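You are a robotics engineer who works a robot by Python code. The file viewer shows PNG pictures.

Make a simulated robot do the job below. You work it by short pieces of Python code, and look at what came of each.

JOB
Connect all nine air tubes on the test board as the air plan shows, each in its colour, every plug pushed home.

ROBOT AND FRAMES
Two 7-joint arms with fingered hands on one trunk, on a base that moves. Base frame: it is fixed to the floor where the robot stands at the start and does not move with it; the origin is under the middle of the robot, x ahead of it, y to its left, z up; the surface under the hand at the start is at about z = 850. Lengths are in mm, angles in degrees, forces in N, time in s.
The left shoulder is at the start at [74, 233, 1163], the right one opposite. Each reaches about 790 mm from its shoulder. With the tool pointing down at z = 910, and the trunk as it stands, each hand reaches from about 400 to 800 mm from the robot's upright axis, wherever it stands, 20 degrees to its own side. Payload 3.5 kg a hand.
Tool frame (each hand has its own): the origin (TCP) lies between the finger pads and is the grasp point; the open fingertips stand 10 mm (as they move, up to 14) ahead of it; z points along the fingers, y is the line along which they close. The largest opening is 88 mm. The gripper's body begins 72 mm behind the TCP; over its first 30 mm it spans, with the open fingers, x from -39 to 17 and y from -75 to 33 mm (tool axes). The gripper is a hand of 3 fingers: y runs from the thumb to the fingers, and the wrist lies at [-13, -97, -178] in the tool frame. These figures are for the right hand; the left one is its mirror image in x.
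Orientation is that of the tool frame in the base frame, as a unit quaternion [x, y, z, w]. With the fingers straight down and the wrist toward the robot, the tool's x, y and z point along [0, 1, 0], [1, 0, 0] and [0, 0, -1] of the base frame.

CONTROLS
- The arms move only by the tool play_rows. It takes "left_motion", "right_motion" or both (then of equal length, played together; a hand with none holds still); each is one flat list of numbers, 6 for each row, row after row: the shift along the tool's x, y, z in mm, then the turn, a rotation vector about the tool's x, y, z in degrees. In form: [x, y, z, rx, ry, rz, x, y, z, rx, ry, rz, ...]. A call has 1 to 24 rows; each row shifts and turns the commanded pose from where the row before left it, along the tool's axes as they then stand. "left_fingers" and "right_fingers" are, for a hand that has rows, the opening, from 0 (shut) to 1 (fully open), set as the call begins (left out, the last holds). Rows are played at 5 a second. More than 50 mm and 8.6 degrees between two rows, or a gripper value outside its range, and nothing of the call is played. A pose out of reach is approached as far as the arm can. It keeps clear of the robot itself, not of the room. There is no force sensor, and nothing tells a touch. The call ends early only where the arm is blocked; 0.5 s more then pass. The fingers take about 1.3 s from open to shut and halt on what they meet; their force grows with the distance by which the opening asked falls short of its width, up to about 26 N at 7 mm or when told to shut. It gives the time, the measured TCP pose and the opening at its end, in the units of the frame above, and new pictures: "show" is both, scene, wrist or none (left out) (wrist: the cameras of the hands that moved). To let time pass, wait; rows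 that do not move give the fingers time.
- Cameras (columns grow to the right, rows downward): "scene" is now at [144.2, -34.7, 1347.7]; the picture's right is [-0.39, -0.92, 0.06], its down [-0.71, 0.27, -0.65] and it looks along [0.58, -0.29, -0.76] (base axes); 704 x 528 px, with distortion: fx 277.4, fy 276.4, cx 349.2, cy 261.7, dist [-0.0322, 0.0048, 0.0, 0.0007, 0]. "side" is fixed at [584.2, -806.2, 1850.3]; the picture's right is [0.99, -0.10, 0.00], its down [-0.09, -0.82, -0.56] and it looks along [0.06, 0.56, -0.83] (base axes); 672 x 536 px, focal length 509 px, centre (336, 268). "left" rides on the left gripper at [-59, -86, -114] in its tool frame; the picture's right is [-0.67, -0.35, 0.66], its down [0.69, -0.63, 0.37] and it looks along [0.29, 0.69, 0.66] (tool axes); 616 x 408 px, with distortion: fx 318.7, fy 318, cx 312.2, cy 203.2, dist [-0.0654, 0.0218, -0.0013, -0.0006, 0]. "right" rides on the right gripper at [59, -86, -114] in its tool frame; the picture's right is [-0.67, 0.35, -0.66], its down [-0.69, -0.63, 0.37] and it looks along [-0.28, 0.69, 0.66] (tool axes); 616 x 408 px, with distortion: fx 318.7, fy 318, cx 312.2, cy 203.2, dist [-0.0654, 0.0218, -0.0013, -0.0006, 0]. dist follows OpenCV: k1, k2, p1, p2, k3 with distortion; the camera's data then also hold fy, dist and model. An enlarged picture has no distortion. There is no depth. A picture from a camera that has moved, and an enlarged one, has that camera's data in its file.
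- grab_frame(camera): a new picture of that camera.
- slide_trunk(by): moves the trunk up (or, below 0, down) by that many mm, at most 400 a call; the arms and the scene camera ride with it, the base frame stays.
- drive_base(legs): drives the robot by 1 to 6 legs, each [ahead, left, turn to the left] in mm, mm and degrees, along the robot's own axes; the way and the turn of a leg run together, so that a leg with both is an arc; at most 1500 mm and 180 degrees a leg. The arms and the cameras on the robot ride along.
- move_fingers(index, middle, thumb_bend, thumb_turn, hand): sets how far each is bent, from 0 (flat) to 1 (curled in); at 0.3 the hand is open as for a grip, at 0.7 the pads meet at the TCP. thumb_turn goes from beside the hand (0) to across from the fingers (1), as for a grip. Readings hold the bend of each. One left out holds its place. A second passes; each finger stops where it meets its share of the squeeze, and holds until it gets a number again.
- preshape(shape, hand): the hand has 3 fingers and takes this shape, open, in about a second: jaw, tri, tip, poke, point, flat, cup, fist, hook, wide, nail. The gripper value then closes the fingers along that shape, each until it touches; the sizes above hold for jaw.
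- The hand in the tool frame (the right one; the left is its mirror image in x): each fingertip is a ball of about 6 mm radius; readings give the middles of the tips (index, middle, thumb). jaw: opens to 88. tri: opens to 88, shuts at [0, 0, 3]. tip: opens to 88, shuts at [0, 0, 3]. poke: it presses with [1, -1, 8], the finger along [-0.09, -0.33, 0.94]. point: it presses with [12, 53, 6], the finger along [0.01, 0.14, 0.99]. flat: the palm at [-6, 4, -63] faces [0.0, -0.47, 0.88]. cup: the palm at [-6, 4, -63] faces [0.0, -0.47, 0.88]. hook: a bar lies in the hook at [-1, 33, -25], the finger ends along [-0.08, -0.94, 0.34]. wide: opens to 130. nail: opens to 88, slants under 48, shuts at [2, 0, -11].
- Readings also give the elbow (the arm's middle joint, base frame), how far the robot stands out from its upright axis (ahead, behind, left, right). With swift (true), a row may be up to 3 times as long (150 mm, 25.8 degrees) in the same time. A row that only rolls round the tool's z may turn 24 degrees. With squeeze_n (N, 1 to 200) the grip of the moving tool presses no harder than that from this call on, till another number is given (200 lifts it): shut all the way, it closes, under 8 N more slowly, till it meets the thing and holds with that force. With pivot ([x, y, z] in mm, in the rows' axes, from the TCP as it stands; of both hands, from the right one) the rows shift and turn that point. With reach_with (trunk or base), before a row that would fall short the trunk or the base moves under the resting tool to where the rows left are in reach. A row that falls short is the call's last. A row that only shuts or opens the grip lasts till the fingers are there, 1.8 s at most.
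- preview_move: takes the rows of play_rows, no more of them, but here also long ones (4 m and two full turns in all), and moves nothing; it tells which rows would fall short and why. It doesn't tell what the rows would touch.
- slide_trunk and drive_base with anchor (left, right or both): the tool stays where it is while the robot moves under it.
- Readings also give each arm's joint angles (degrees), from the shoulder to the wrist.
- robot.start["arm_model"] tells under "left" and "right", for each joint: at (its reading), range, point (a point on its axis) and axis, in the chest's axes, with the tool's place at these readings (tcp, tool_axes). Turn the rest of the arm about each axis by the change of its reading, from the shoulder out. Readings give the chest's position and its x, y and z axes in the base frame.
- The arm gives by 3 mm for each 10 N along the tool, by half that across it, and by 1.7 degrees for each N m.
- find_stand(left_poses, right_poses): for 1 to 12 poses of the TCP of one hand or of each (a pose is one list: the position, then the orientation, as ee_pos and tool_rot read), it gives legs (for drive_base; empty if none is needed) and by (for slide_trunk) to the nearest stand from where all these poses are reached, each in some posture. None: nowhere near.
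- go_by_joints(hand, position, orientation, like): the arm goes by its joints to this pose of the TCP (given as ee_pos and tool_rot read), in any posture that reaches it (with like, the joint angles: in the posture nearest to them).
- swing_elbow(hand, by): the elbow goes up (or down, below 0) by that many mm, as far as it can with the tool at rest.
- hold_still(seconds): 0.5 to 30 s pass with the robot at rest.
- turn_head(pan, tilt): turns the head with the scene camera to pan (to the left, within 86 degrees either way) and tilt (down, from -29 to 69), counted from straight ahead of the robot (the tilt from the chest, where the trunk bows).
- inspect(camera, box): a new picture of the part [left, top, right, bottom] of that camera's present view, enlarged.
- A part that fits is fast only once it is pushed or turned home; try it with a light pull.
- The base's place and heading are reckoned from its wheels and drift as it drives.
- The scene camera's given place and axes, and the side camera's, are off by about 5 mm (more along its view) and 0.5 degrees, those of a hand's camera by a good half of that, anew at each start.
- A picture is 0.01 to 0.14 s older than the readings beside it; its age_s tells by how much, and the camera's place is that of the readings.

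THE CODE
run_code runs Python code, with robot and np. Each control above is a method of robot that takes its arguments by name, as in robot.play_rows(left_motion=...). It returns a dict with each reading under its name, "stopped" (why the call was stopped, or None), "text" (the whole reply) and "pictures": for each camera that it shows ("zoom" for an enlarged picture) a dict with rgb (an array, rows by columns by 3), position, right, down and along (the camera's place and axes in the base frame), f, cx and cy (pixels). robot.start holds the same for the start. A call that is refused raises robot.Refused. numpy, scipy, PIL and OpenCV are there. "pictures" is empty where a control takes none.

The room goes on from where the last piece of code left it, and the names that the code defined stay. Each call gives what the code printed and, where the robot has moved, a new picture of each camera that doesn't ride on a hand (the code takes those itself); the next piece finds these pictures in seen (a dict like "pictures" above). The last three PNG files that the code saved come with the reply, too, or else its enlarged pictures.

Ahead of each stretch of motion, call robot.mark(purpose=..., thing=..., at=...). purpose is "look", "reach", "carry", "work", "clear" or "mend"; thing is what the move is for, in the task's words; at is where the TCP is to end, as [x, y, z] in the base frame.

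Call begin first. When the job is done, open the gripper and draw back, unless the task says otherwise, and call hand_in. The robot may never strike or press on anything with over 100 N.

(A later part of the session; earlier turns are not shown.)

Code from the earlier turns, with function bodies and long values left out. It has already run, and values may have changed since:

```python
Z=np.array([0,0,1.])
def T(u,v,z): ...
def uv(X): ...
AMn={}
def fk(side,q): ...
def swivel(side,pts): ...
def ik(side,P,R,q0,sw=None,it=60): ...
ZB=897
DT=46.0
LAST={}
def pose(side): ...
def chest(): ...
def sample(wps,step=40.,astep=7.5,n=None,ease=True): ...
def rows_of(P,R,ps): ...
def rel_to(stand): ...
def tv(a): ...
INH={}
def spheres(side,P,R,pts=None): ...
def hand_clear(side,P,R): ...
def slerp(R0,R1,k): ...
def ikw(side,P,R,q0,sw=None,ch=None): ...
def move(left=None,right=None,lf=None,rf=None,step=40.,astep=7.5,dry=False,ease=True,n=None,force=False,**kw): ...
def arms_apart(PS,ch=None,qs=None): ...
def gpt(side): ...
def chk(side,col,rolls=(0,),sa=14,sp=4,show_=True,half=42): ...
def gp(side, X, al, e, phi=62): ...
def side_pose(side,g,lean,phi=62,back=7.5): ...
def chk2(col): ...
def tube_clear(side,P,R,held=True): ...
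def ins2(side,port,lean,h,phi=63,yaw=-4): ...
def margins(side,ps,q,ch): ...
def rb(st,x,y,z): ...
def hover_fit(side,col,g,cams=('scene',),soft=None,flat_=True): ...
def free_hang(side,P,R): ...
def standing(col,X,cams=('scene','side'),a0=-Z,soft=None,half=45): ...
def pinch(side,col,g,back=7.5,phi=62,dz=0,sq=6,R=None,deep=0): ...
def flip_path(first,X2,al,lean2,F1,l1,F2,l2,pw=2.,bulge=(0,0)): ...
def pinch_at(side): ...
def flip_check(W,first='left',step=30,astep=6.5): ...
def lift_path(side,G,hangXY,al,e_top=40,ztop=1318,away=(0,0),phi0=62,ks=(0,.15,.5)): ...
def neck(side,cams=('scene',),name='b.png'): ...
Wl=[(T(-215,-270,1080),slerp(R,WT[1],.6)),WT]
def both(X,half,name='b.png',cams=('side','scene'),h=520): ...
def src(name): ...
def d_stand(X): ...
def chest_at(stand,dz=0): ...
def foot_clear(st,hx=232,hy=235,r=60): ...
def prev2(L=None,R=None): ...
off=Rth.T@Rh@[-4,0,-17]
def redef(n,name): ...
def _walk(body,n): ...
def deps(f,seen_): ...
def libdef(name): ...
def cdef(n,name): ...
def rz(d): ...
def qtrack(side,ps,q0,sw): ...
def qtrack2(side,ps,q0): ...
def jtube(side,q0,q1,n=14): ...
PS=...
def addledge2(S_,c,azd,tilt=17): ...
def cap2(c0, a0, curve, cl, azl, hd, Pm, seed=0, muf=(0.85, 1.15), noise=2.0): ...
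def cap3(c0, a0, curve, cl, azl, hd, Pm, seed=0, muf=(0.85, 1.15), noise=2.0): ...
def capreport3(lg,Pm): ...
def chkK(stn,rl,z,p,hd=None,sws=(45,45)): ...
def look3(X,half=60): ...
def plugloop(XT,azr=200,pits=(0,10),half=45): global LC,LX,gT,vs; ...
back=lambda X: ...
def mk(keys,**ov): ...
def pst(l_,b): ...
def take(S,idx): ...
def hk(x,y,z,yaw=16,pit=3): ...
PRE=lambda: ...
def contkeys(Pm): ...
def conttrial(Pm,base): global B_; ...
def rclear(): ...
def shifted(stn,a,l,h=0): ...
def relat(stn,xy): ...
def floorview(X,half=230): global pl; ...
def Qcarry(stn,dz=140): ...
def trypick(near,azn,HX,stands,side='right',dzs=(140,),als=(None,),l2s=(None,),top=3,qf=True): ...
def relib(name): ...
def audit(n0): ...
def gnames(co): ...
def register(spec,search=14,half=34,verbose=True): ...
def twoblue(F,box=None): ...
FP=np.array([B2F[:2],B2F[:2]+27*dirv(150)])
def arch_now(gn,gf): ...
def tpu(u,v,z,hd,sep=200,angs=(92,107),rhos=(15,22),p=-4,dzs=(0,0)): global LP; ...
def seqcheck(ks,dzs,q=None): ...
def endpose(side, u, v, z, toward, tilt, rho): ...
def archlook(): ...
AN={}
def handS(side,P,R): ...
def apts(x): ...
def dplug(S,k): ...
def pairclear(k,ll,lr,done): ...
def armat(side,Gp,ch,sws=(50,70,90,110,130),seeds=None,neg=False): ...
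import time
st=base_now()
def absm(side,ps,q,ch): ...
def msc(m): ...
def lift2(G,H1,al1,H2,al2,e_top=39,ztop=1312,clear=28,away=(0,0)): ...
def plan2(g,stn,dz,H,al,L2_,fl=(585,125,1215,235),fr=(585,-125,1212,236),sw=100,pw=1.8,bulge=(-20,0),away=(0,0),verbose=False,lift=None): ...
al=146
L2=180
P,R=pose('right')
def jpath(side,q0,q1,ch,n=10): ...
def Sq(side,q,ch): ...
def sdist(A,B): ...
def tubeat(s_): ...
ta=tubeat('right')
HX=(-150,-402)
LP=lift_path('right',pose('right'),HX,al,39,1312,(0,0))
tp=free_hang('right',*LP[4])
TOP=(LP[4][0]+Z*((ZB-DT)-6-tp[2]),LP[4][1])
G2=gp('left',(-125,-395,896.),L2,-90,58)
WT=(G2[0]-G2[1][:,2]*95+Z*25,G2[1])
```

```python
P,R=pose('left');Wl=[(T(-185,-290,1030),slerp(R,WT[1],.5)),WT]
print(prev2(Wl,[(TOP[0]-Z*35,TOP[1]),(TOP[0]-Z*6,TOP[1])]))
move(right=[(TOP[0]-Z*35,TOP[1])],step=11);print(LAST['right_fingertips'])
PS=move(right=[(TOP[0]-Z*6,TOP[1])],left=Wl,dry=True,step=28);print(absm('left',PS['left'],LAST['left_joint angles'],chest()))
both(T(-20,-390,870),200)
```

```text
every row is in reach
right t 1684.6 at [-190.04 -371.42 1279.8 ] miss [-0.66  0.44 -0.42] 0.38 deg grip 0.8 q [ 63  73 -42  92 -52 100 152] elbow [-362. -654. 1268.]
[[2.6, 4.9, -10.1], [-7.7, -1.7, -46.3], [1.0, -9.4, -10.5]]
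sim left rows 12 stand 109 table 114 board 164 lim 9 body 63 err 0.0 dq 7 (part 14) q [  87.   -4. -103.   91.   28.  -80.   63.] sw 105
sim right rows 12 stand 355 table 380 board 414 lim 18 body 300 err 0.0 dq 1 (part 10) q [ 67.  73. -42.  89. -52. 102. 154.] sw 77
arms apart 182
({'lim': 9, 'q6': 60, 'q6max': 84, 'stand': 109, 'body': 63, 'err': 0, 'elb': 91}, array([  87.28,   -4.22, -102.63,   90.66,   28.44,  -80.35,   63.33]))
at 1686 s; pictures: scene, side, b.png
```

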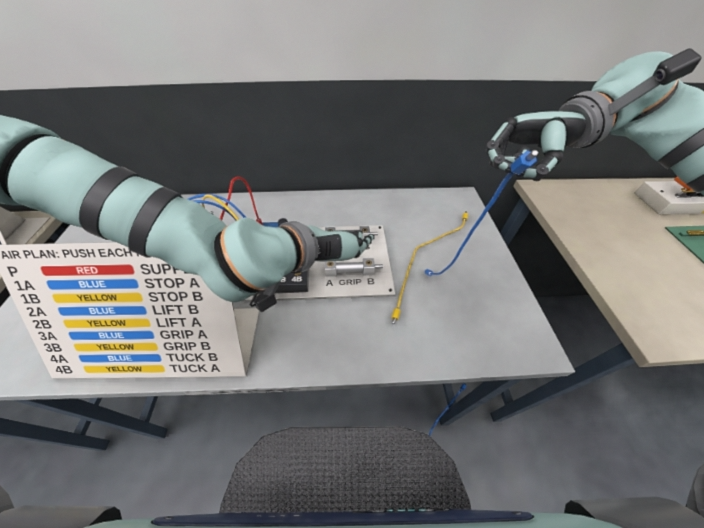

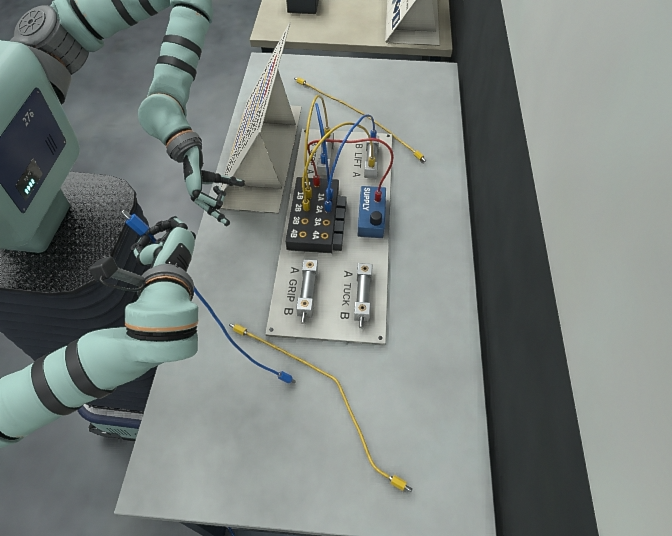

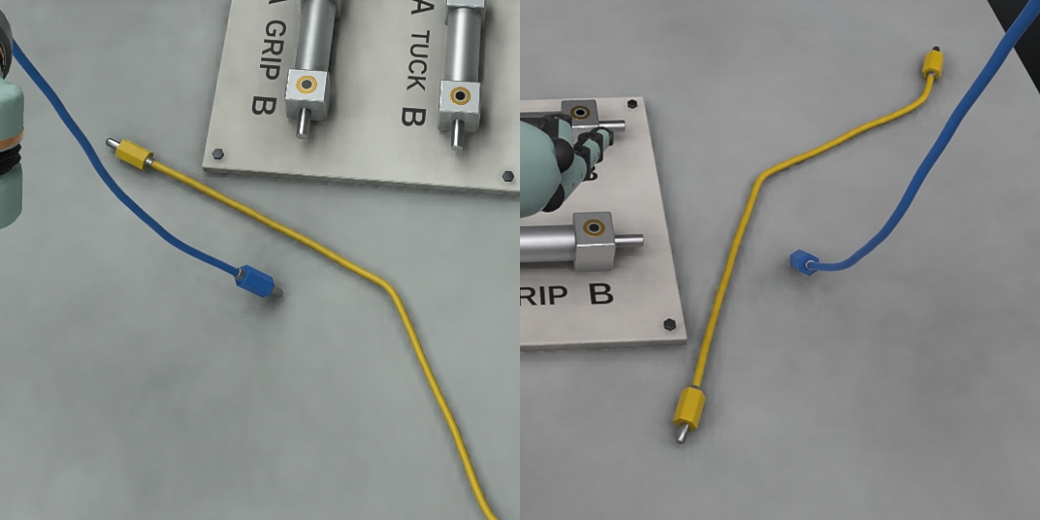

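```python
robot.mark(purpose='reach',thing='blue tube (3A - GRIP A), second plug',at=G2[0].tolist())
move(right=[(TOP[0]-Z*5,TOP[1])],left=Wl,step=26,lf=0.25);print(LAST['right_fingertips'])
both(T(-100,-395,880),90,cams=('left','scene','side'),h=450)
```

```text
left t 1689.9 at [-194.19 -399.51  967.  ] miss [ 2.62 -1.62 -1.27] 0.27 deg grip 22.5 q [  85   -4 -101   91   27  -81   60] elbow [-248.  -57. 1198.]
right t 1689.9 at [-188.41 -372.25 1309.6 ] miss [ 0.94 -0.46 -0.62] 0.12 deg grip 0.8 q [ 67  73 -42  90 -52 102 155] elbow [-358. -650. 1282.]
[[2.6, 4.9, -10.1], [-7.7, -1.7, -46.3], [1.0, -9.4, -10.5]]
at 1690 s; pictures: scene, side, b.png
```

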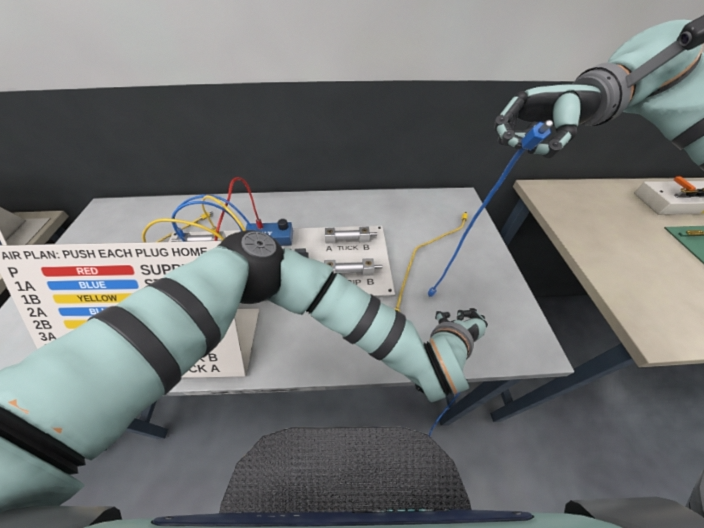

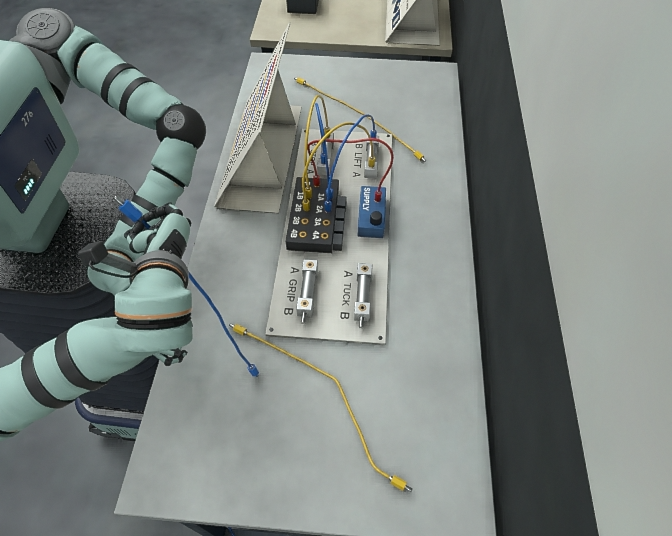

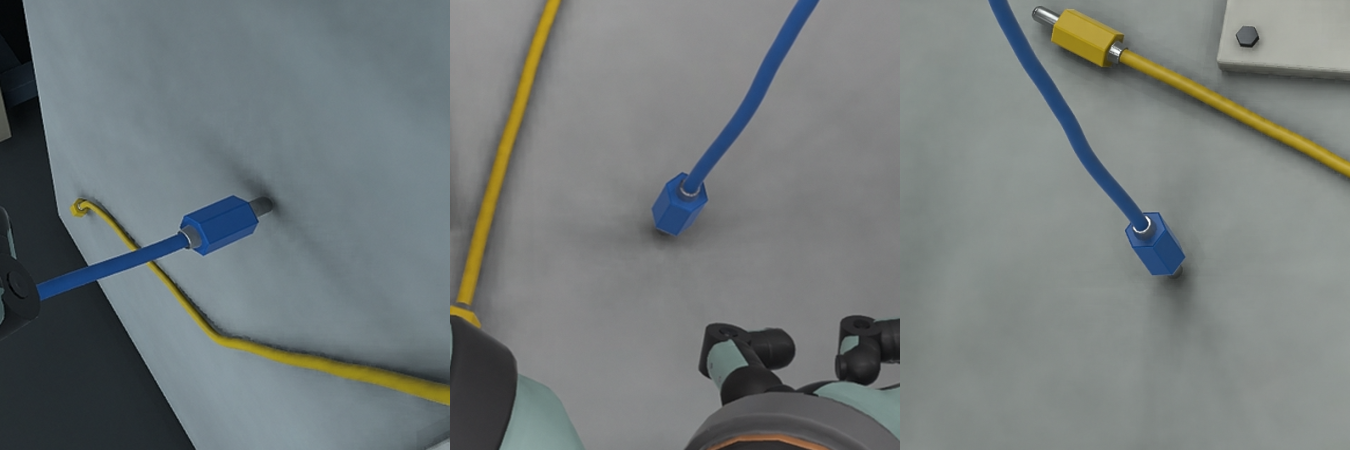

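```python
g=standing('b',T(-100,-398,ZB-DT+25),cams=('left','scene','side'))
for L2_ in (175,185):
    G=side_pose('left',g,L2_,59); H=(G[0]-G[1][:,2]*20,G[1])
    m,qG=absm('left',sample([pose('left'),H,G],30,6),LAST['left_joint angles'],chest());print(L2_,m,prev2([H,G]))
    W=flip_path('right',uv(G[0]+G[1]@gpt('left')),al,L2_,rb(st,585,-125,1212),234,rb(st,585,125,1215),233,pw=1.8,bulge=(-20,0))
    print(' left',absm('left',sample([G]+W['left'],30,6),qG,chest()))
    print(' right',margins('right',sample([pose('right')]+W['right'],30,6),LAST['right_joint angles'],chest()))
```

```text
[ -87.4  -401.46  876.68] a [0.193, -0.042, -0.98] tip [ -82.1  -402.61  849.82] inl 0.60 n 106 sc 14.2 sd [0.9  0.4  0.46] [0.37 0.55 0.92] off [[0.0, 0.0], [-1.2, 0.4], [-0.0, -1.4]]
175 {'lim': 12, 'q6': 53, 'q6max': 77, 'stand': 124, 'body': 74, 'err': 0, 'elb': 55} every row is in reach
 left ({'lim': 14, 'q6': 56, 'q6max': 107, 'stand': 118, 'body': 126, 'err': 0, 'elb': 60}, array([  96.85,   45.42,  -82.09,  101.08,   65.17, -104.21,   57.06]))
 right ({'lim': 18, 'q6': 85, 'q6max': 106, 'stand': 348, 'body': 250, 'err': 0, 'elb': 56}, array([ 73.96,  43.96, -42.76,  56.2 , -75.7 ,  98.77,   6.75]))
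185 {'lim': 8, 'q6': 61, 'q6max': 80, 'stand': 129, 'body': 71, 'err': 0, 'elb': 50} every row is in reach
 left ({'lim': 10, 'q6': 64, 'q6max': 113, 'stand': 105, 'body': 113, 'err': 0, 'elb': 55}, array([  90.97,   44.25,  -74.33,  101.  ,   63.1 , -108.39,   53.94]))
 right ({'lim': 18, 'q6': 85, 'q6max': 106, 'stand': 348, 'body': 250, 'err': 0, 'elb': 56}, array([ 73.96,  43.96, -42.76,  56.2 , -75.7 ,  98.77,   6.75]))
at 1690 s; pictures: scene, side, a.png
```

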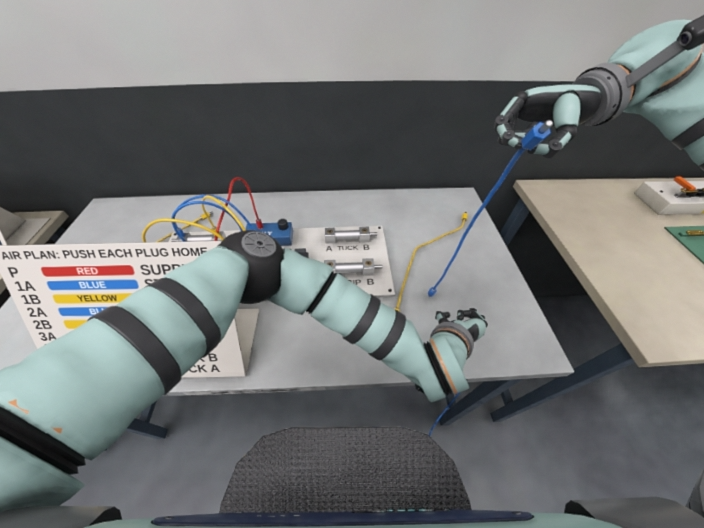

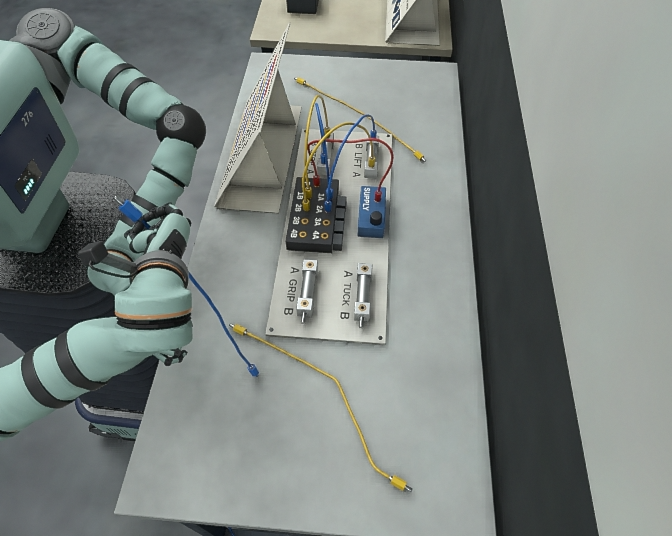

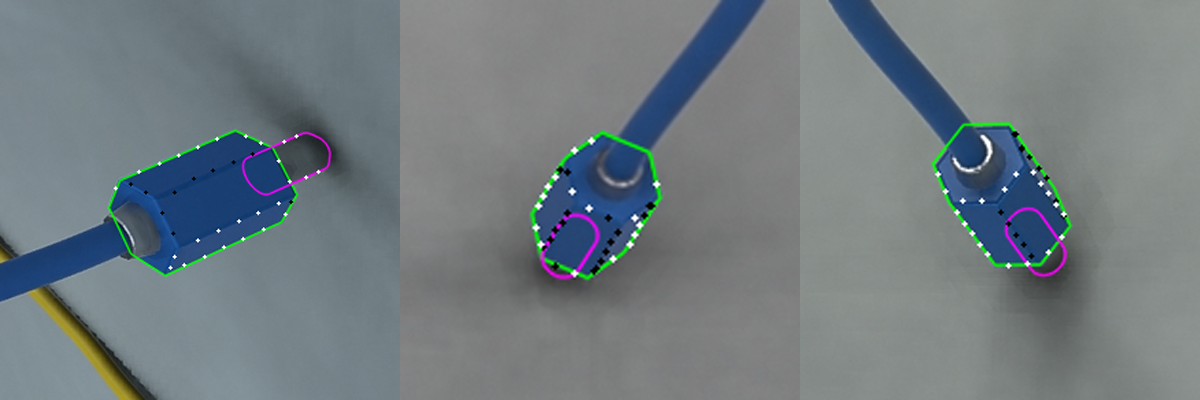

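```python
L2=177.
G=side_pose('left',g,L2,59); H=(G[0]-G[1][:,2]*20,G[1])
move(left=[H],step=28)
g0=g;g=hover_fit('left','b',g,cams=('scene','side'),flat_=False);dd=np.linalg.norm(g['X']-g0['X']);print('shift',tv(g['X']-g0['X']))
if dd<2.5:
    G=side_pose('left',g,L2,59)
    g2=pinch('left','b',g,R=G[1],sq=12,deep=1.5);neck('left',cams=('side',))
```

```text
left t 1692.0 at [-102.38 -402.64  903.  ] miss [-1.19  0.29  0.53] 0.44 deg grip 22.5 q [  68   -6 -100   63  -10  -56   52] elbow [-278.  -45. 1113.]
 [ -89.75 -401.07  877.31] a [0.185, -0.024, -0.983] tip [ -84.69 -401.72  850.39] inl 0.72 n 96 sc 18.4 sd [0.53 0.4  0.13] [0.45 0.57 0.8 ] off [[0.0, 0.0], [-1.3, -1.0], [2.1, -0.2]]
shift [-2.35  0.4   0.63]
left t 1693.6 at [ -81.45 -403.08  896.4 ] miss [1.76 1.01 0.67] 0.16 deg grip 22.5 q [ 65  -7 -97  56 -15 -50  49] elbow [-284.  -47. 1105.]
[[-2.9, 4.9, -10.6], [8.0, -2.9, -43.7], [-2.4, -11.2, -11.3]]
 [ -86.97 -399.72  878.25] a [0.179, -0.015, -0.984] tip [ -82.07 -400.13  851.29] inl 0.82 n 39 sc 14.9 sd [0.49 0.42 0.2 ] [0.59 1.28 0.85] off [[0.0, 0.0]]
  centre [-19.26  -3.72   1.21] phi 59.4 yaw -0.7 off-flat 2 tips in plug [[-6.0, -6.2, -20.2], [7.7, 2.4, -20.8]] inl 0.82 n 39
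  tube at [-1.2 -3.4 -9.5]
at 1695 s; pictures: scene, side, a.png, b.png
```

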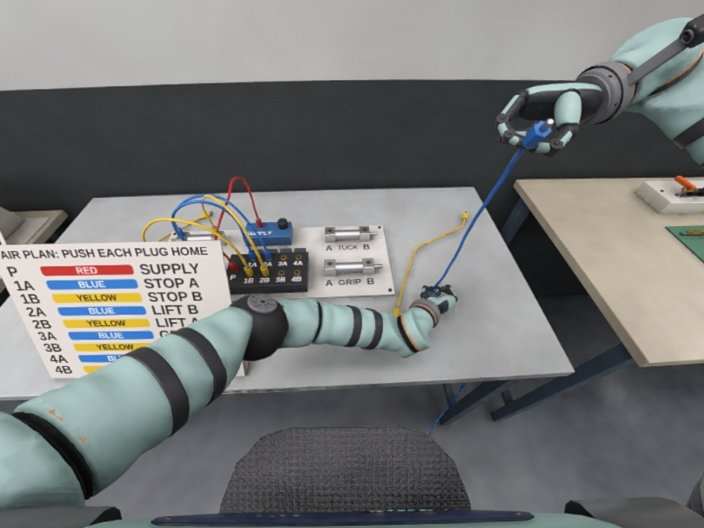

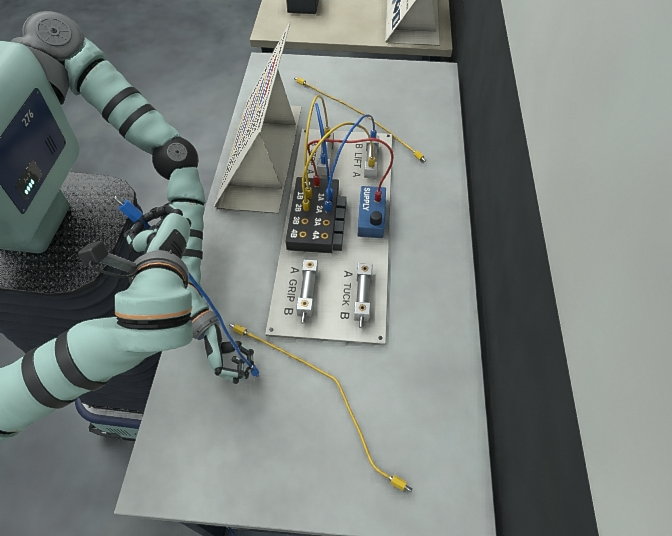

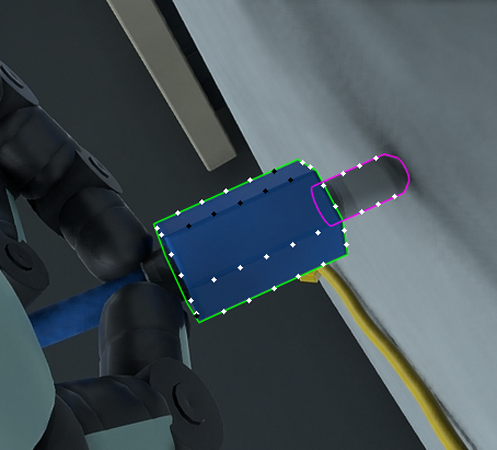

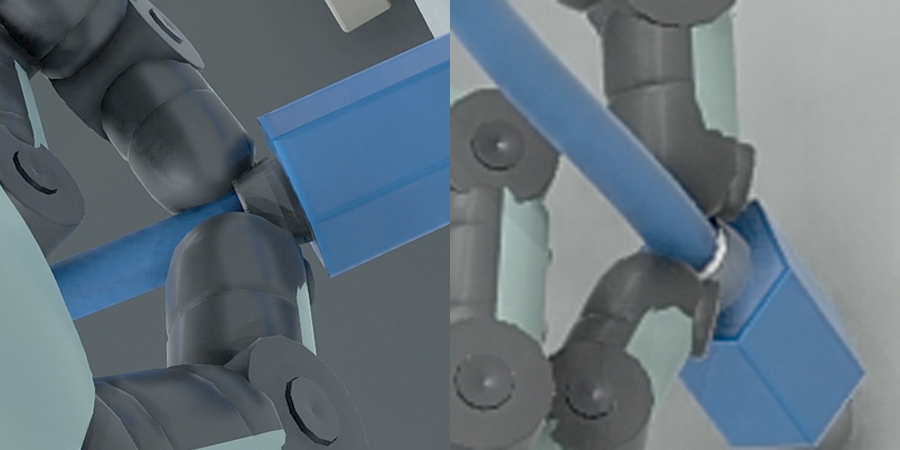

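```python
gs=chk2('b')
W=flip_path('right',pinch_at('left'),al,L2,rb(st,585,-125,1212),236,rb(st,585,125,1215),236,pw=1.8,bulge=(-20,0))
PS=flip_check(W,first='right');print(prev2(W['left'],W['right']))
qL=absm('left',PS['left'],LAST['left_joint angles'],chest())[1];qR=margins('right',PS['right'],LAST['right_joint angles'],chest())[1]
for stn in (st,np.array([-600,-160,-2.]),np.array([-630,-160,-2.])):
  for dz in (110,80,140):
    ch=chest_at(stn,dz);out=[]
    for ll in (238,248):
        GL=ins2('left','3A',ll,-13,62,-3);r=armat('left',GL,ch,neg=True,seeds=[qL],sws=(100,115,130))
        out.append(None if r is None else r[2])
    r=armat('right',ins2('right','GRIPA',248,-13,66,-6),ch,seeds=[qR],sws=(80,100))
    print(stn,dz,out,None if r is None else r[2])
for ll in (232,238,244,250):
    GL=ins2('left','3A',ll,-13,62,-3);print(ll,hand_clear('left',*GL),tube_clear('left',*GL),[pairclear(('3A','GRIPA'),ll,lr,None) for lr in (240,255)])
print(AN.keys())
```

```text
left a [0.18, -0.01, -0.98]  centre [-19.26  -3.73   1.11] phi 59.4 yaw -0.8 off-flat 2 tips in plug [[-6.0, -6.1, -20.2], [7.6, 2.5, -20.7]] inl 0.82 n 39
right a [-0.58, 0.19, 0.79]  centre [23.45 -6.93 -5.17] phi 76.2 yaw -9.9 off-flat 26 tips in plug [[4.3, 6.7, -23.1], [-3.7, -5.2, -22.3]] inl 0.78 n 37
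sim left rows 26 stand 64 table 22 board 60 lim 17 body 113 err 0.1 dq 9 (part 14) q [  66.   25.  -38.   98.   42. -124.   32.] sw 54
sim right rows 26 stand 350 table 337 board 315 lim 18 body 252 err 0.1 dq 13 (part 15) q [ 75.  43. -44.  53. -76. 103.   3.] sw 66
arms apart 71
left {'lim': 17, 'q6': -125, 'q6max': 0, 'stand': 64, 'body': 113, 'err': 0, 'elb': 59}
right {'lim': 18, 'q6': 87, 'q6max': 107, 'stand': 350, 'body': 252, 'err': 0, 'elb': 53}
   0 chord 461 top 1335 hands 28 21 torque right phi 6 all 6; other phi -1 all 3 miss 4.9
   4 chord 397 top 1338 hands 27 24 torque right phi 2 all 2; other phi -11 all 13 miss 5.0
   8 chord 348 top 1324 hands 28 22 torque right phi 2 all 4; other phi -13 all 16 miss 5.0
   12 chord 326 top 1318 hands 29 23 torque right phi 3 all 6; other phi -11 all 14 miss 4.7
   16 chord 291 top 1333 hands 29 24 torque right phi 2 all 5; other phi -11 all 12 miss 4.4
   20 chord 259 top 1353 hands 28 24 torque right phi 1 all 4; other phi -9 all 9 miss 4.0
   24 chord 257 top 1364 hands 26 22 torque right phi -1 all 1; other phi -0 all 1 miss 3.4
   25 chord 259 top 1363 hands 25 22 torque right phi -1 all 1; other phi 1 all 1 miss 3.3
every row is in reach
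[-560.51 -160.66   -1.95] 110 [{'lim': 25, 'stand': 22, 'body': 207, 'elb': 77, 'q6': 89, 'sw': 130}, {'lim': 26, 'stand': 36, 'body': 195, 'elb': 69, 'q6': 94, 'sw': 130}] None
[-560.51 -160.66   -1.95] 80 [{'lim': 27, 'stand': 14, 'body': 215, 'elb': 85, 'q6': 94, 'sw': 130}, {'lim': 28, 'stand': 24, 'body': 204, 'elb': 78, 'q6': 99, 'sw': 130}] None
[-560.51 -160.66   -1.95] 140 [{'lim': 24, 'stand': 30, 'body': 195, 'elb': 68, 'q6': 84, 'sw': 130}, {'lim': 24, 'stand': 48, 'body': 180, 'elb': 59, 'q6': 88, 'sw': 130}] None
[-600. -160.   -2.] 110 [{'lim': 27, 'stand': 34, 'body': 200, 'elb': 65, 'q6': 79, 'sw': 130}, {'lim': 27, 'stand': 51, 'body': 185, 'elb': 55, 'q6': 84, 'sw': 130}] None
[-600. -160.   -2.] 80 [{'lim': 28, 'stand': 25, 'body': 211, 'elb': 74, 'q6': 84, 'sw': 130}, {'lim': 29, 'stand': 41, 'body': 199, 'elb': 66, 'q6': 90, 'sw': 130}] None
[-600. -160.   -2.] 140 [{'lim': 25, 'stand': 44, 'body': 184, 'elb': 54, 'q6': 73, 'sw': 130}, {'lim': 32, 'stand': 57, 'body': 164, 'elb': 41, 'q6': 79, 'sw': 115}] None
[-630. -160.   -2.] 110 [{'lim': 27, 'stand': 45, 'body': 192, 'elb': 53, 'q6': 70, 'sw': 130}, {'lim': 27, 'stand': 64, 'body': 172, 'elb': 40, 'q6': 74, 'sw': 130}] None
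[-630. -160.   -2.] 80 [{'lim': 29, 'stand': 35, 'body': 206, 'elb': 65, 'q6': 77, 'sw': 130}, {'lim': 29, 'stand': 52, 'body': 192, 'elb': 54, 'q6': 82, 'sw': 130}] None
[-630. -160.   -2.] 140 [{'lim': 26, 'stand': 53, 'body': 168, 'elb': 38, 'q6': 62, 'sw': 130}, None] None
232 board 18 (part 14) stand 74 {'P': (102, 14), '1A': (60, 14), '1B': (66, 14), '2B': (32, 13), '2A': (23, 14)} [{'apart': 29, 'selfL': 46, 'selfR': 41}, {'apart': 35, 'selfL': 46, 'selfR': 41}]
238 board 19 (part 14) stand 90 {'P': (104, 14), '1A': (63, 14), '1B': (67, 14), '2B': (34, 14), '2A': (26, 14)} [{'apart': 24, 'selfL': 46, 'selfR': 41}, {'apart': 30, 'selfL': 46, 'selfR': 41}]
244 board 20 (part 14) stand 105 {'P': (105, 14), '1A': (65, 14), '1B': (69, 14), '2B': (35, 14), '2A': (28, 14)} [{'apart': 20, 'selfL': 45, 'selfR': 41}, {'apart': 26, 'selfL': 45, 'selfR': 41}]
250 board 22 (part 14) stand 120 {'P': (107, 14), '1A': (67, 14), '1B': (71, 14), '2B': (36, 14), '2A': (29, 17)} [{'apart': 12, 'selfL': 42, 'selfR': 41}, {'apart': 19, 'selfL': 42, 'selfR': 41}]
dict_keys([('3A', 'GRIPA'), ('3B', 'GRIPB'), ('4A', 'TUCKB'), ('4B', 'TUCKA')])
at 1695 s; pictures: scene, side, a.png
```

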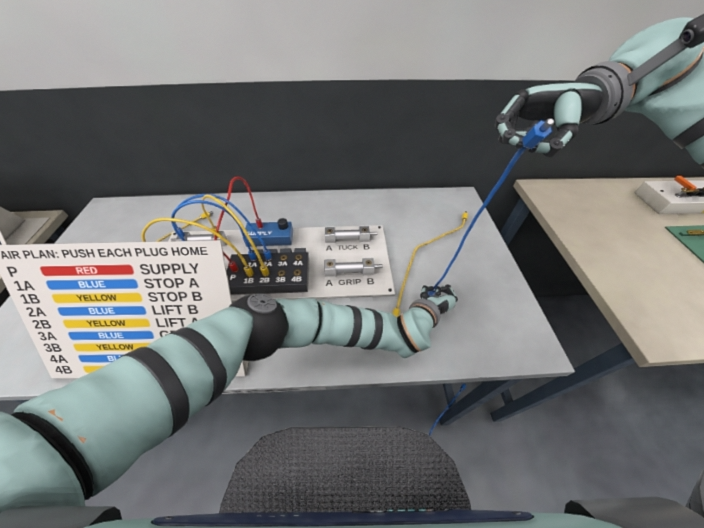

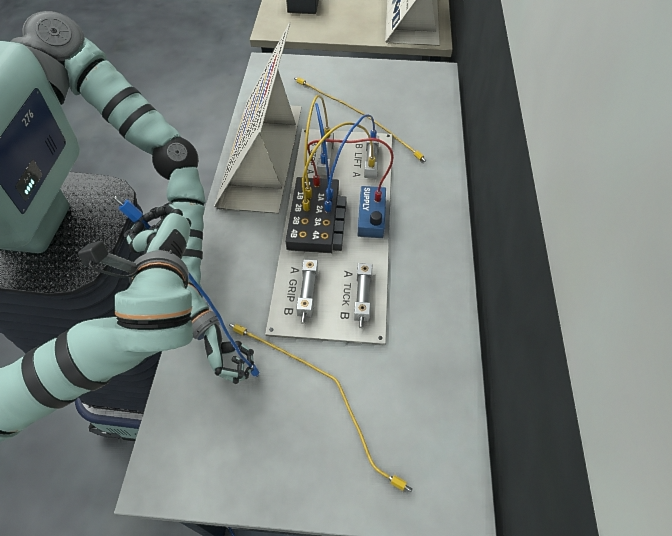

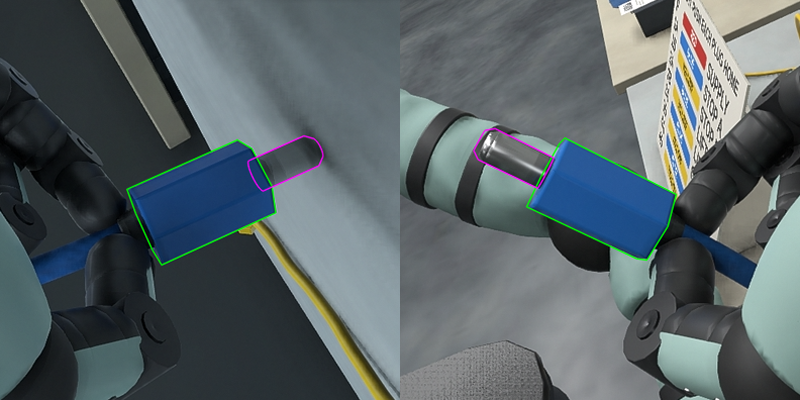

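```python
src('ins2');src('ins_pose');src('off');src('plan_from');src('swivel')
def down_check(stn,dz,GL,GR,B,Q,swl=None,verbose=True):
    ch=chest_at(stn,dz);out={};qs={};PS={}
    for s_,G_ in (('left',GL),('right',GR)):
        q=Q[s_]
        if s_=='left' and swl: q=ikw('left',*B[s_],q,swl,ch)
        PS[s_]=sample([B[s_],off(G_,0,-10,z=1080),G_,off(G_,0,0,dz=-19)],40,8,14)
        out[s_],qe=absm(s_,PS[s_],q,ch);qs[s_]=q
        if verbose: print('   ',s_,out[s_],qe.round(),'sw %.0f'%swivel(s_,fk(s_,qe)[2]))
    return out,qs,PS
for stn,dz in ((st,140),(np.array([-600,-160,-2.]),125),(np.array([-620,-160,-2.]),100)):
    Rw,tw=rel_to(stn);B={s_:(Rw@W[s_][-1][0]+tw+Z*(dz-110),Rw@W[s_][-1][1]) for s_ in W};print(stn,dz)
    down_check(stn,dz,ins2('left','3A',244,6,61,-2),ins2('right','GRIPA',252,6,70,-8),B,{'left':qL,'right':qR},swl=115)
```

```text
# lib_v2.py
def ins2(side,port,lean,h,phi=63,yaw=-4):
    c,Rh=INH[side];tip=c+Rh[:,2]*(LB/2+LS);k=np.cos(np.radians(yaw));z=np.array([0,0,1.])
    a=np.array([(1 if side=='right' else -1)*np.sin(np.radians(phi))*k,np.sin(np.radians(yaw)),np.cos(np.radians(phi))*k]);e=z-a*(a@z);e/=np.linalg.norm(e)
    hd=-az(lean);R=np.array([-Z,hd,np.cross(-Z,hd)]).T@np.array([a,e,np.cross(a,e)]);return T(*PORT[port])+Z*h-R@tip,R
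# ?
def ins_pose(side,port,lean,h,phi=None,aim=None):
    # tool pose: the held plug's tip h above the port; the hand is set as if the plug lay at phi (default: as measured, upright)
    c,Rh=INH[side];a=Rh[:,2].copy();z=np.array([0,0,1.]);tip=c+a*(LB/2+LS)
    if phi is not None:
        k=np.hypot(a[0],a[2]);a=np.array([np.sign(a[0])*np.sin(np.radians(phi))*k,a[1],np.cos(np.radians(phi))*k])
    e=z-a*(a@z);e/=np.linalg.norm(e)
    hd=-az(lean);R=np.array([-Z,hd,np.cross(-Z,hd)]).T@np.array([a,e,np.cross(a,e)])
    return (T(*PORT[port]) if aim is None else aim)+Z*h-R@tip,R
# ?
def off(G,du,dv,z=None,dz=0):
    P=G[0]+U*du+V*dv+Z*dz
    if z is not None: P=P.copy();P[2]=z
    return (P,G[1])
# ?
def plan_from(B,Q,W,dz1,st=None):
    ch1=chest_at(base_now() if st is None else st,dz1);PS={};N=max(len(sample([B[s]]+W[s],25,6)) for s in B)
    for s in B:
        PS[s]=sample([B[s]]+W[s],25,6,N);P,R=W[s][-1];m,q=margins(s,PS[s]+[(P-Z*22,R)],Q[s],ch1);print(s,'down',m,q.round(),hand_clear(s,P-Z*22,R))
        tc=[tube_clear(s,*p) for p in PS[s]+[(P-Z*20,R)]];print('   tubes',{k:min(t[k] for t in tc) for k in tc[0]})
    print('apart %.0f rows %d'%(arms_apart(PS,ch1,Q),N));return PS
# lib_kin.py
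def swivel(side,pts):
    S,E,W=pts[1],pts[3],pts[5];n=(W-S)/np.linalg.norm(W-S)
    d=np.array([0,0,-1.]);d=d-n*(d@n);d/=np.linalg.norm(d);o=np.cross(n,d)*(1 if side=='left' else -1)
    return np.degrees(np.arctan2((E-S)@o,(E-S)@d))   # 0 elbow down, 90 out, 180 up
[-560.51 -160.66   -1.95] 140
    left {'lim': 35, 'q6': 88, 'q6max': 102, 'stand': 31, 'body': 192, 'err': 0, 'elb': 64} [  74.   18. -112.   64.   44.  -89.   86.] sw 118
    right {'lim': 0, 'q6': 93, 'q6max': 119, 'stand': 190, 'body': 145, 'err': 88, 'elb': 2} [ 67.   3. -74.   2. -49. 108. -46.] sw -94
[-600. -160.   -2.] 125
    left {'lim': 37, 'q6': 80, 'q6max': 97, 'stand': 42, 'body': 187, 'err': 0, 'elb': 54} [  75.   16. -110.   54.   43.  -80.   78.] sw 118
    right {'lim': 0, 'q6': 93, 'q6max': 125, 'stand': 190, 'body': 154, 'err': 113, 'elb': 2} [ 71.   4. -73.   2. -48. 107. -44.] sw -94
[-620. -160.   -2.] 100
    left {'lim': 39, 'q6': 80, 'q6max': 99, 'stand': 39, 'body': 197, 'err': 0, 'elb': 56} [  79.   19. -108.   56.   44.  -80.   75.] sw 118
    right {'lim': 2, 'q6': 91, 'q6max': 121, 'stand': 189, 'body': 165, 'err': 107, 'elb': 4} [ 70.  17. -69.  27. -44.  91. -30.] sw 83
at 1695 s; pictures: none, as the robot has not moved
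```

```python
RSEED=[[67,30,-74,40,-49,100,-20]]
def both_at(stn,dz,GL,GR):
    ch=chest_at(np.array(stn,float),dz)
    r=armat('right',GR,ch,seeds=RSEED,sws=(70,95))
    if r is None: return None
    l=armat('left',GL,ch,neg=True,seeds=[[74,18,-112,64,44,-89,86]],sws=(112,128))
    if l is None: return None
    return min(l[0],r[0]),l,r
t0=time.time();res=[]
for ll,lr in ((240,240),(246,250)):
  GL=ins2('left','3A',ll,-13,61,-2);GR=ins2('right','GRIPA',lr,-13,70,-8)
  for h_ in (0,12,24):
    for u_ in (-560,-600):
      for v_ in (-165,):
        for dz in (20,70,110):
            stn=np.array([u_,v_,h_],float);r=both_at(stn,dz,GL,GR)
            if r: res.append((round(r[0]),ll,lr,u_,v_,h_,dz,round(foot_clear(stn)),r[1][2],r[2][2]))
res.sort(key=lambda x:-x[0])
for x in res[:16]: print(x)
print(time.time()-t0);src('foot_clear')
```

```text
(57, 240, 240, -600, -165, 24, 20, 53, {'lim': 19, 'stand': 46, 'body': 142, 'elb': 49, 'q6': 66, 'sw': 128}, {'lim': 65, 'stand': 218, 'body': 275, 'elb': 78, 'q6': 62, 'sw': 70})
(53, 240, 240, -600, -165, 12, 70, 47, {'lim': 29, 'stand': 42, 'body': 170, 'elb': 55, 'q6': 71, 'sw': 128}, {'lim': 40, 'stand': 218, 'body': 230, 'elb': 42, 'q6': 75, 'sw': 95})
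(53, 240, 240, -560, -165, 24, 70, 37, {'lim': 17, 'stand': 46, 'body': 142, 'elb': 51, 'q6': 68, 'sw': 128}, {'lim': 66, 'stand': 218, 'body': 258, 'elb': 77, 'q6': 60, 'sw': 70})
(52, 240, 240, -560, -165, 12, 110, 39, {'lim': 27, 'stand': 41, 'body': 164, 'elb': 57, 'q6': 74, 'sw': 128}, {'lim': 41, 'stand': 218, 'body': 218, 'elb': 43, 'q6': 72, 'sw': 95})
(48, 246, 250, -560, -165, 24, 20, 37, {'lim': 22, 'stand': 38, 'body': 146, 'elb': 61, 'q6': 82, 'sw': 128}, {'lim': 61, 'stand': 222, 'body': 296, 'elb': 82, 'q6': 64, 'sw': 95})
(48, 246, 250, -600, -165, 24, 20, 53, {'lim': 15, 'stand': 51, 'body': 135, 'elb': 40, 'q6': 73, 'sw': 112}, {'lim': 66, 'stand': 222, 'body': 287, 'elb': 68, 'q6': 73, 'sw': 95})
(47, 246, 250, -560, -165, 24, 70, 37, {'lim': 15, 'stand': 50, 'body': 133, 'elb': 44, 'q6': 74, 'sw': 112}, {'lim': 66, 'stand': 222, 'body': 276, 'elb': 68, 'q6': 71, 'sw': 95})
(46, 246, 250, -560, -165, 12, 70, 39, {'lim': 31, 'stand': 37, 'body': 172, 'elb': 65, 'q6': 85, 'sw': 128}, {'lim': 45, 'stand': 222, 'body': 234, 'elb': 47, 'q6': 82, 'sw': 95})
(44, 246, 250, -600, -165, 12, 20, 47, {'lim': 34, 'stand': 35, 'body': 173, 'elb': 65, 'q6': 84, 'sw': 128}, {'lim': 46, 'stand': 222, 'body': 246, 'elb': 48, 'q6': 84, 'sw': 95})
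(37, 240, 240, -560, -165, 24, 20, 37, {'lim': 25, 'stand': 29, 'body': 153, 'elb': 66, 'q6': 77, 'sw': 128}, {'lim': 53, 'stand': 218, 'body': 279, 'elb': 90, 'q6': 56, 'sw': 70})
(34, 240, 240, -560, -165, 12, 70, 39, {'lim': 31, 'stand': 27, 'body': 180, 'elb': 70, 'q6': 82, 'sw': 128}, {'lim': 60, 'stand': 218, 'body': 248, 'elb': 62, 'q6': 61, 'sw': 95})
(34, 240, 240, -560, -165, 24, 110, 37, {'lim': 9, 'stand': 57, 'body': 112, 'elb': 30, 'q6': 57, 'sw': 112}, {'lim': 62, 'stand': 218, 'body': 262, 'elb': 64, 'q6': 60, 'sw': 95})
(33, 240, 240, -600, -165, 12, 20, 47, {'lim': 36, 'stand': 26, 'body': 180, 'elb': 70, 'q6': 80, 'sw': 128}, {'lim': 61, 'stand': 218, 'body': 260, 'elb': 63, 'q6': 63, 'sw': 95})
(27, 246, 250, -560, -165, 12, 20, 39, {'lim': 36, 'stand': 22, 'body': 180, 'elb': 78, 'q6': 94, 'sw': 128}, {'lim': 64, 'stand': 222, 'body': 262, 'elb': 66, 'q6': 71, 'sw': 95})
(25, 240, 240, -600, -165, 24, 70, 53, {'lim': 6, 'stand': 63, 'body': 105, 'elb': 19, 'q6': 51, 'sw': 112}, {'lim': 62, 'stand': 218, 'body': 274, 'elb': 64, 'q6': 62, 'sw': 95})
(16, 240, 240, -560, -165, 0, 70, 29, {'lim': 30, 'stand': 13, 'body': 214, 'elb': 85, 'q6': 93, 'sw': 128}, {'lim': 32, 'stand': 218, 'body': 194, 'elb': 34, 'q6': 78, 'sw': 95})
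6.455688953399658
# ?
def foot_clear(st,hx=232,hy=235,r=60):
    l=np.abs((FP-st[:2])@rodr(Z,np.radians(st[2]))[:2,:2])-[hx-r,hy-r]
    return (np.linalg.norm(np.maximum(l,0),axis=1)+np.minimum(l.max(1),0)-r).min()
at 1695 s; pictures: none, as the robot has not moved
```

```python
def left_scan(stn,dz,GL,sws=(100,115,130)):
    ch=chest_at(np.array(stn,float),dz);pc,Rc=ch;q=np.array([74,18,-112,64,44,-89,86.]);out=[]
    for sw in sws:
        q,e=ik('left',Rc.T@(GL[0]-pc),Rc.T@GL[1],q,sw,60)
        if e>.7: return None
        pts=fk('left',q)[2];S=spheres('left',*GL,pts@Rc.T+pc);lim_=AMn['left']['lim'];out.append((int((d_stand(S[:,:3])-S[:,3]).min()),int(np.minimum(q-lim_[:,0],lim_[:,1]-q).min()),int(q[3])))
    return out
res=[];t0=time.time()
for ll,lr in ((238,244),):
  GL=ins2('left','3A',ll,-13,61,-2);GR=ins2('right','GRIPA',lr,-13,70,-8)
  for h_ in (14,22,30):
    for u_ in (-570,-600,-630):
      for v_ in (-185,):
        for dz in (-20,20,60,100):
            stn=np.array([u_,v_,h_],float);l=left_scan(stn,dz,GL)
            if l is None or l[1][2]<32: continue
            r=armat('right',GR,chest_at(stn,dz),seeds=RSEED,sws=(80,))
            if r is None or r[2]['elb']<35: continue
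            res.append((l[1][0],u_,v_,h_,dz,round(foot_clear(stn)),l,r[2]))
res.sort(key=lambda x:-x[0])
for x in res[:14]: print(x)
print(time.time()-t0, FP[[0,-1]], len(FP))
print(robot.preview_move(left_motion=rows_of(*pose('left'),W['left']),right_motion=rows_of(*pose('right'),W['right']))['text'][:900])
```

```text
(50, -630, -185, 30, -20, 49, [(48, 13, 35), (50, 13, 35), (53, 12, 35)], {'lim': 63, 'stand': 220, 'body': 301, 'elb': 80, 'q6': 63, 'sw': 80})
(48, -570, -185, 22, 100, 23, [(46, 20, 43), (48, 19, 42), (52, 17, 42)], {'lim': 53, 'stand': 220, 'body': 239, 'elb': 55, 'q6': 70, 'sw': 80})
(47, -570, -185, 30, 60, 19, [(45, 15, 44), (47, 14, 43), (51, 12, 43)], {'lim': 64, 'stand': 220, 'body': 281, 'elb': 79, 'q6': 59, 'sw': 80})
(47, -600, -185, 30, 20, 34, [(45, 15, 41), (47, 15, 41), (51, 13, 41)], {'lim': 62, 'stand': 220, 'body': 293, 'elb': 81, 'q6': 61, 'sw': 80})
(46, -600, -185, 22, 60, 34, [(44, 22, 44), (46, 21, 44), (50, 19, 44)], {'lim': 57, 'stand': 220, 'body': 256, 'elb': 59, 'q6': 70, 'sw': 80})
(46, -630, -185, 22, 20, 46, [(43, 22, 42), (46, 22, 42), (50, 21, 42)], {'lim': 58, 'stand': 220, 'body': 268, 'elb': 60, 'q6': 71, 'sw': 80})
(36, -570, -185, 14, 100, 22, [(31, 33, 58), (36, 32, 58), (43, 27, 58)], {'lim': 36, 'stand': 220, 'body': 209, 'elb': 38, 'q6': 79, 'sw': 80})
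(36, -570, -185, 30, 20, 19, [(30, 22, 57), (36, 21, 57), (42, 20, 57)], {'lim': 54, 'stand': 220, 'body': 296, 'elb': 89, 'q6': 55, 'sw': 80})
(36, -600, -185, 30, -20, 34, [(31, 21, 54), (36, 21, 54), (42, 20, 54)], {'lim': 54, 'stand': 220, 'body': 305, 'elb': 89, 'q6': 58, 'sw': 80})
(35, -570, -185, 22, 60, 23, [(30, 28, 59), (35, 27, 59), (42, 25, 59)], {'lim': 68, 'stand': 220, 'body': 263, 'elb': 70, 'q6': 63, 'sw': 80})
(34, -600, -185, 22, 20, 34, [(28, 29, 58), (34, 29, 58), (41, 27, 58)], {'lim': 70, 'stand': 220, 'body': 275, 'elb': 72, 'q6': 64, 'sw': 80})
(34, -630, -185, 22, -20, 46, [(28, 29, 55), (34, 29, 55), (40, 28, 55)], {'lim': 69, 'stand': 220, 'body': 283, 'elb': 71, 'q6': 66, 'sw': 80})
(33, -600, -185, 14, 60, 30, [(28, 36, 60), (33, 35, 60), (41, 31, 60)], {'lim': 41, 'stand': 220, 'body': 228, 'elb': 43, 'q6': 78, 'sw': 80})
(32, -630, -185, 14, 20, 37, [(26, 37, 60), (32, 37, 60), (40, 34, 59)], {'lim': 42, 'stand': 220, 'body': 240, 'elb': 44, 'q6': 79, 'sw': 80})
2.777390241622925 [[-461.82 -442.54]
 [-485.21 -429.04]] 2
every row is in reach
left fingertips at the last pose, as now bent (base frame): [[638.0, 42.0, 1213.0], [617.0, 27.0, 1239.0], [625.0, 51.0, 1215.0]]
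right fingertips at the last pose, as now bent (base frame): [[608.0, -198.0, 1213.0], [597.0, -225.0, 1240.0], [620.0, -207.0, 1215.0]]
at 1695 s; pictures: scene, side
```

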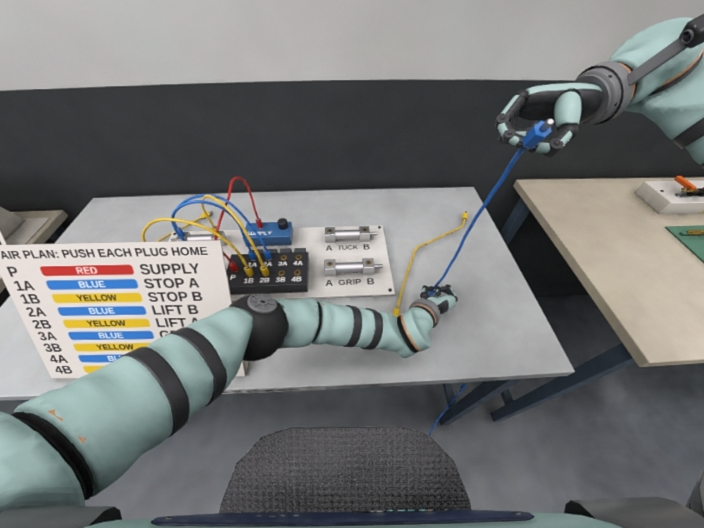

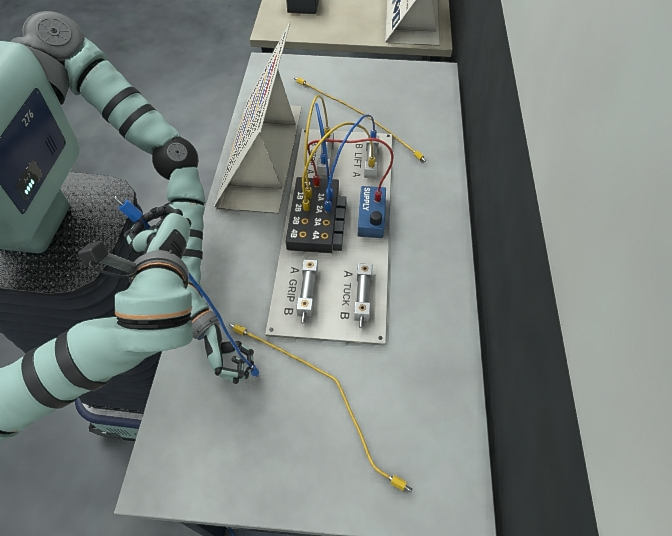

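```python
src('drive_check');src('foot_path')
ST3=np.array([-600,-172,21.]);DZ3=65
W=flip_path('right',pinch_at('left'),al,L2,rb(st,545,-290,1225),222,rb(st,575,-50,1228),215,pw=1.5,bulge=(-20,0))
PS=flip_check(W,first='right');print(prev2(W['left'],W['right']))
qL=absm('left',PS['left'],LAST['left_joint angles'],chest())[1];qR=margins('right',PS['right'],LAST['right_joint angles'],chest())[1]
Rw,tw=rel_to(ST3);B={s_:(Rw@W[s_][-1][0]+tw+Z*(DZ3-110),Rw@W[s_][-1][1]) for s_ in W};print({s_:uv(B[s_][0]).round() for s_ in B})
o,qs,PS2=down_check(ST3,DZ3,ins2('left','3A',238,6,61,-2),ins2('right','GRIPA',244,6,70,-8),B,{'left':qL,'right':qR})
print(arms_apart(PS2,chest_at(ST3,DZ3),qs));print({k:v for k,v in LAST.items() if 'stands' in k or 'out' in k})
```

```text
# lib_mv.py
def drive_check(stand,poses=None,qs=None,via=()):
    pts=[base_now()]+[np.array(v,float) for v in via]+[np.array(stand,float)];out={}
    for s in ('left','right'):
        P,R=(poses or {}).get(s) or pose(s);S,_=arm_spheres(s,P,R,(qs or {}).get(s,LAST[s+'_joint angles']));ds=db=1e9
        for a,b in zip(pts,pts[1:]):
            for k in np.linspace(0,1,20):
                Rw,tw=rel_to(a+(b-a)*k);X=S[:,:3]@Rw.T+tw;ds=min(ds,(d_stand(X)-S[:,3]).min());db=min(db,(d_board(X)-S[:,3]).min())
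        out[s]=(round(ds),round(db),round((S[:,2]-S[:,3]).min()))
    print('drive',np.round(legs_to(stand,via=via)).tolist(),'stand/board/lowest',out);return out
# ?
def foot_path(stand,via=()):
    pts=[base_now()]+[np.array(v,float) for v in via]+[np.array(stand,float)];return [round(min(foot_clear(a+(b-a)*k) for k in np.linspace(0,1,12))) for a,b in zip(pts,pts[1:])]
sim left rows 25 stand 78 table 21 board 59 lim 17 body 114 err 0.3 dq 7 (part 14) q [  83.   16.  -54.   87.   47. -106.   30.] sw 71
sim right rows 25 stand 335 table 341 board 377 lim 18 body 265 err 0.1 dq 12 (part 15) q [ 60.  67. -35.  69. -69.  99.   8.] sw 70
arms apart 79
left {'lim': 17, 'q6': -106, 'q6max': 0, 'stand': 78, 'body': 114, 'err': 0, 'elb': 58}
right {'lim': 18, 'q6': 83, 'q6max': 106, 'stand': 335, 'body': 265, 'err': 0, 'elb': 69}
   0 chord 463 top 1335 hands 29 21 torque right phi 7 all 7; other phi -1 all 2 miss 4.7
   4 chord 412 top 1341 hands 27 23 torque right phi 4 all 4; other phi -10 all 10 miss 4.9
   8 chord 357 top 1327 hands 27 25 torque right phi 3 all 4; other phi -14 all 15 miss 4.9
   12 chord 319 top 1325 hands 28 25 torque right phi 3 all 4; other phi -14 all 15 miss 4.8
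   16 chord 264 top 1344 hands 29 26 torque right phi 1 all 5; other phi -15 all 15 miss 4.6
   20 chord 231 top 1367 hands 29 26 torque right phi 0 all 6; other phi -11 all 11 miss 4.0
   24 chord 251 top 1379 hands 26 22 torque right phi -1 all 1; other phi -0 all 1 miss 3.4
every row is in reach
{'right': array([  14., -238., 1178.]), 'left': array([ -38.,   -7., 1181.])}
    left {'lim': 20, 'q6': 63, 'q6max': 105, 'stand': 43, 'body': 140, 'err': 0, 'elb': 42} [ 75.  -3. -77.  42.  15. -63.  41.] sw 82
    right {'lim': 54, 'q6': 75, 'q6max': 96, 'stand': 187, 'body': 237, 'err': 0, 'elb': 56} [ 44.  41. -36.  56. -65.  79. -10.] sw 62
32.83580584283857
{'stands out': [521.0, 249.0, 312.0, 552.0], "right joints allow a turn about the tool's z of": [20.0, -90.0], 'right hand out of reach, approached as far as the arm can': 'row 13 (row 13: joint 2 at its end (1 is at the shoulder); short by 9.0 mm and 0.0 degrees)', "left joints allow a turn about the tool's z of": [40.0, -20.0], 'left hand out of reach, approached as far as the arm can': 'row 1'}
at 1695 s; pictures: scene, side
```

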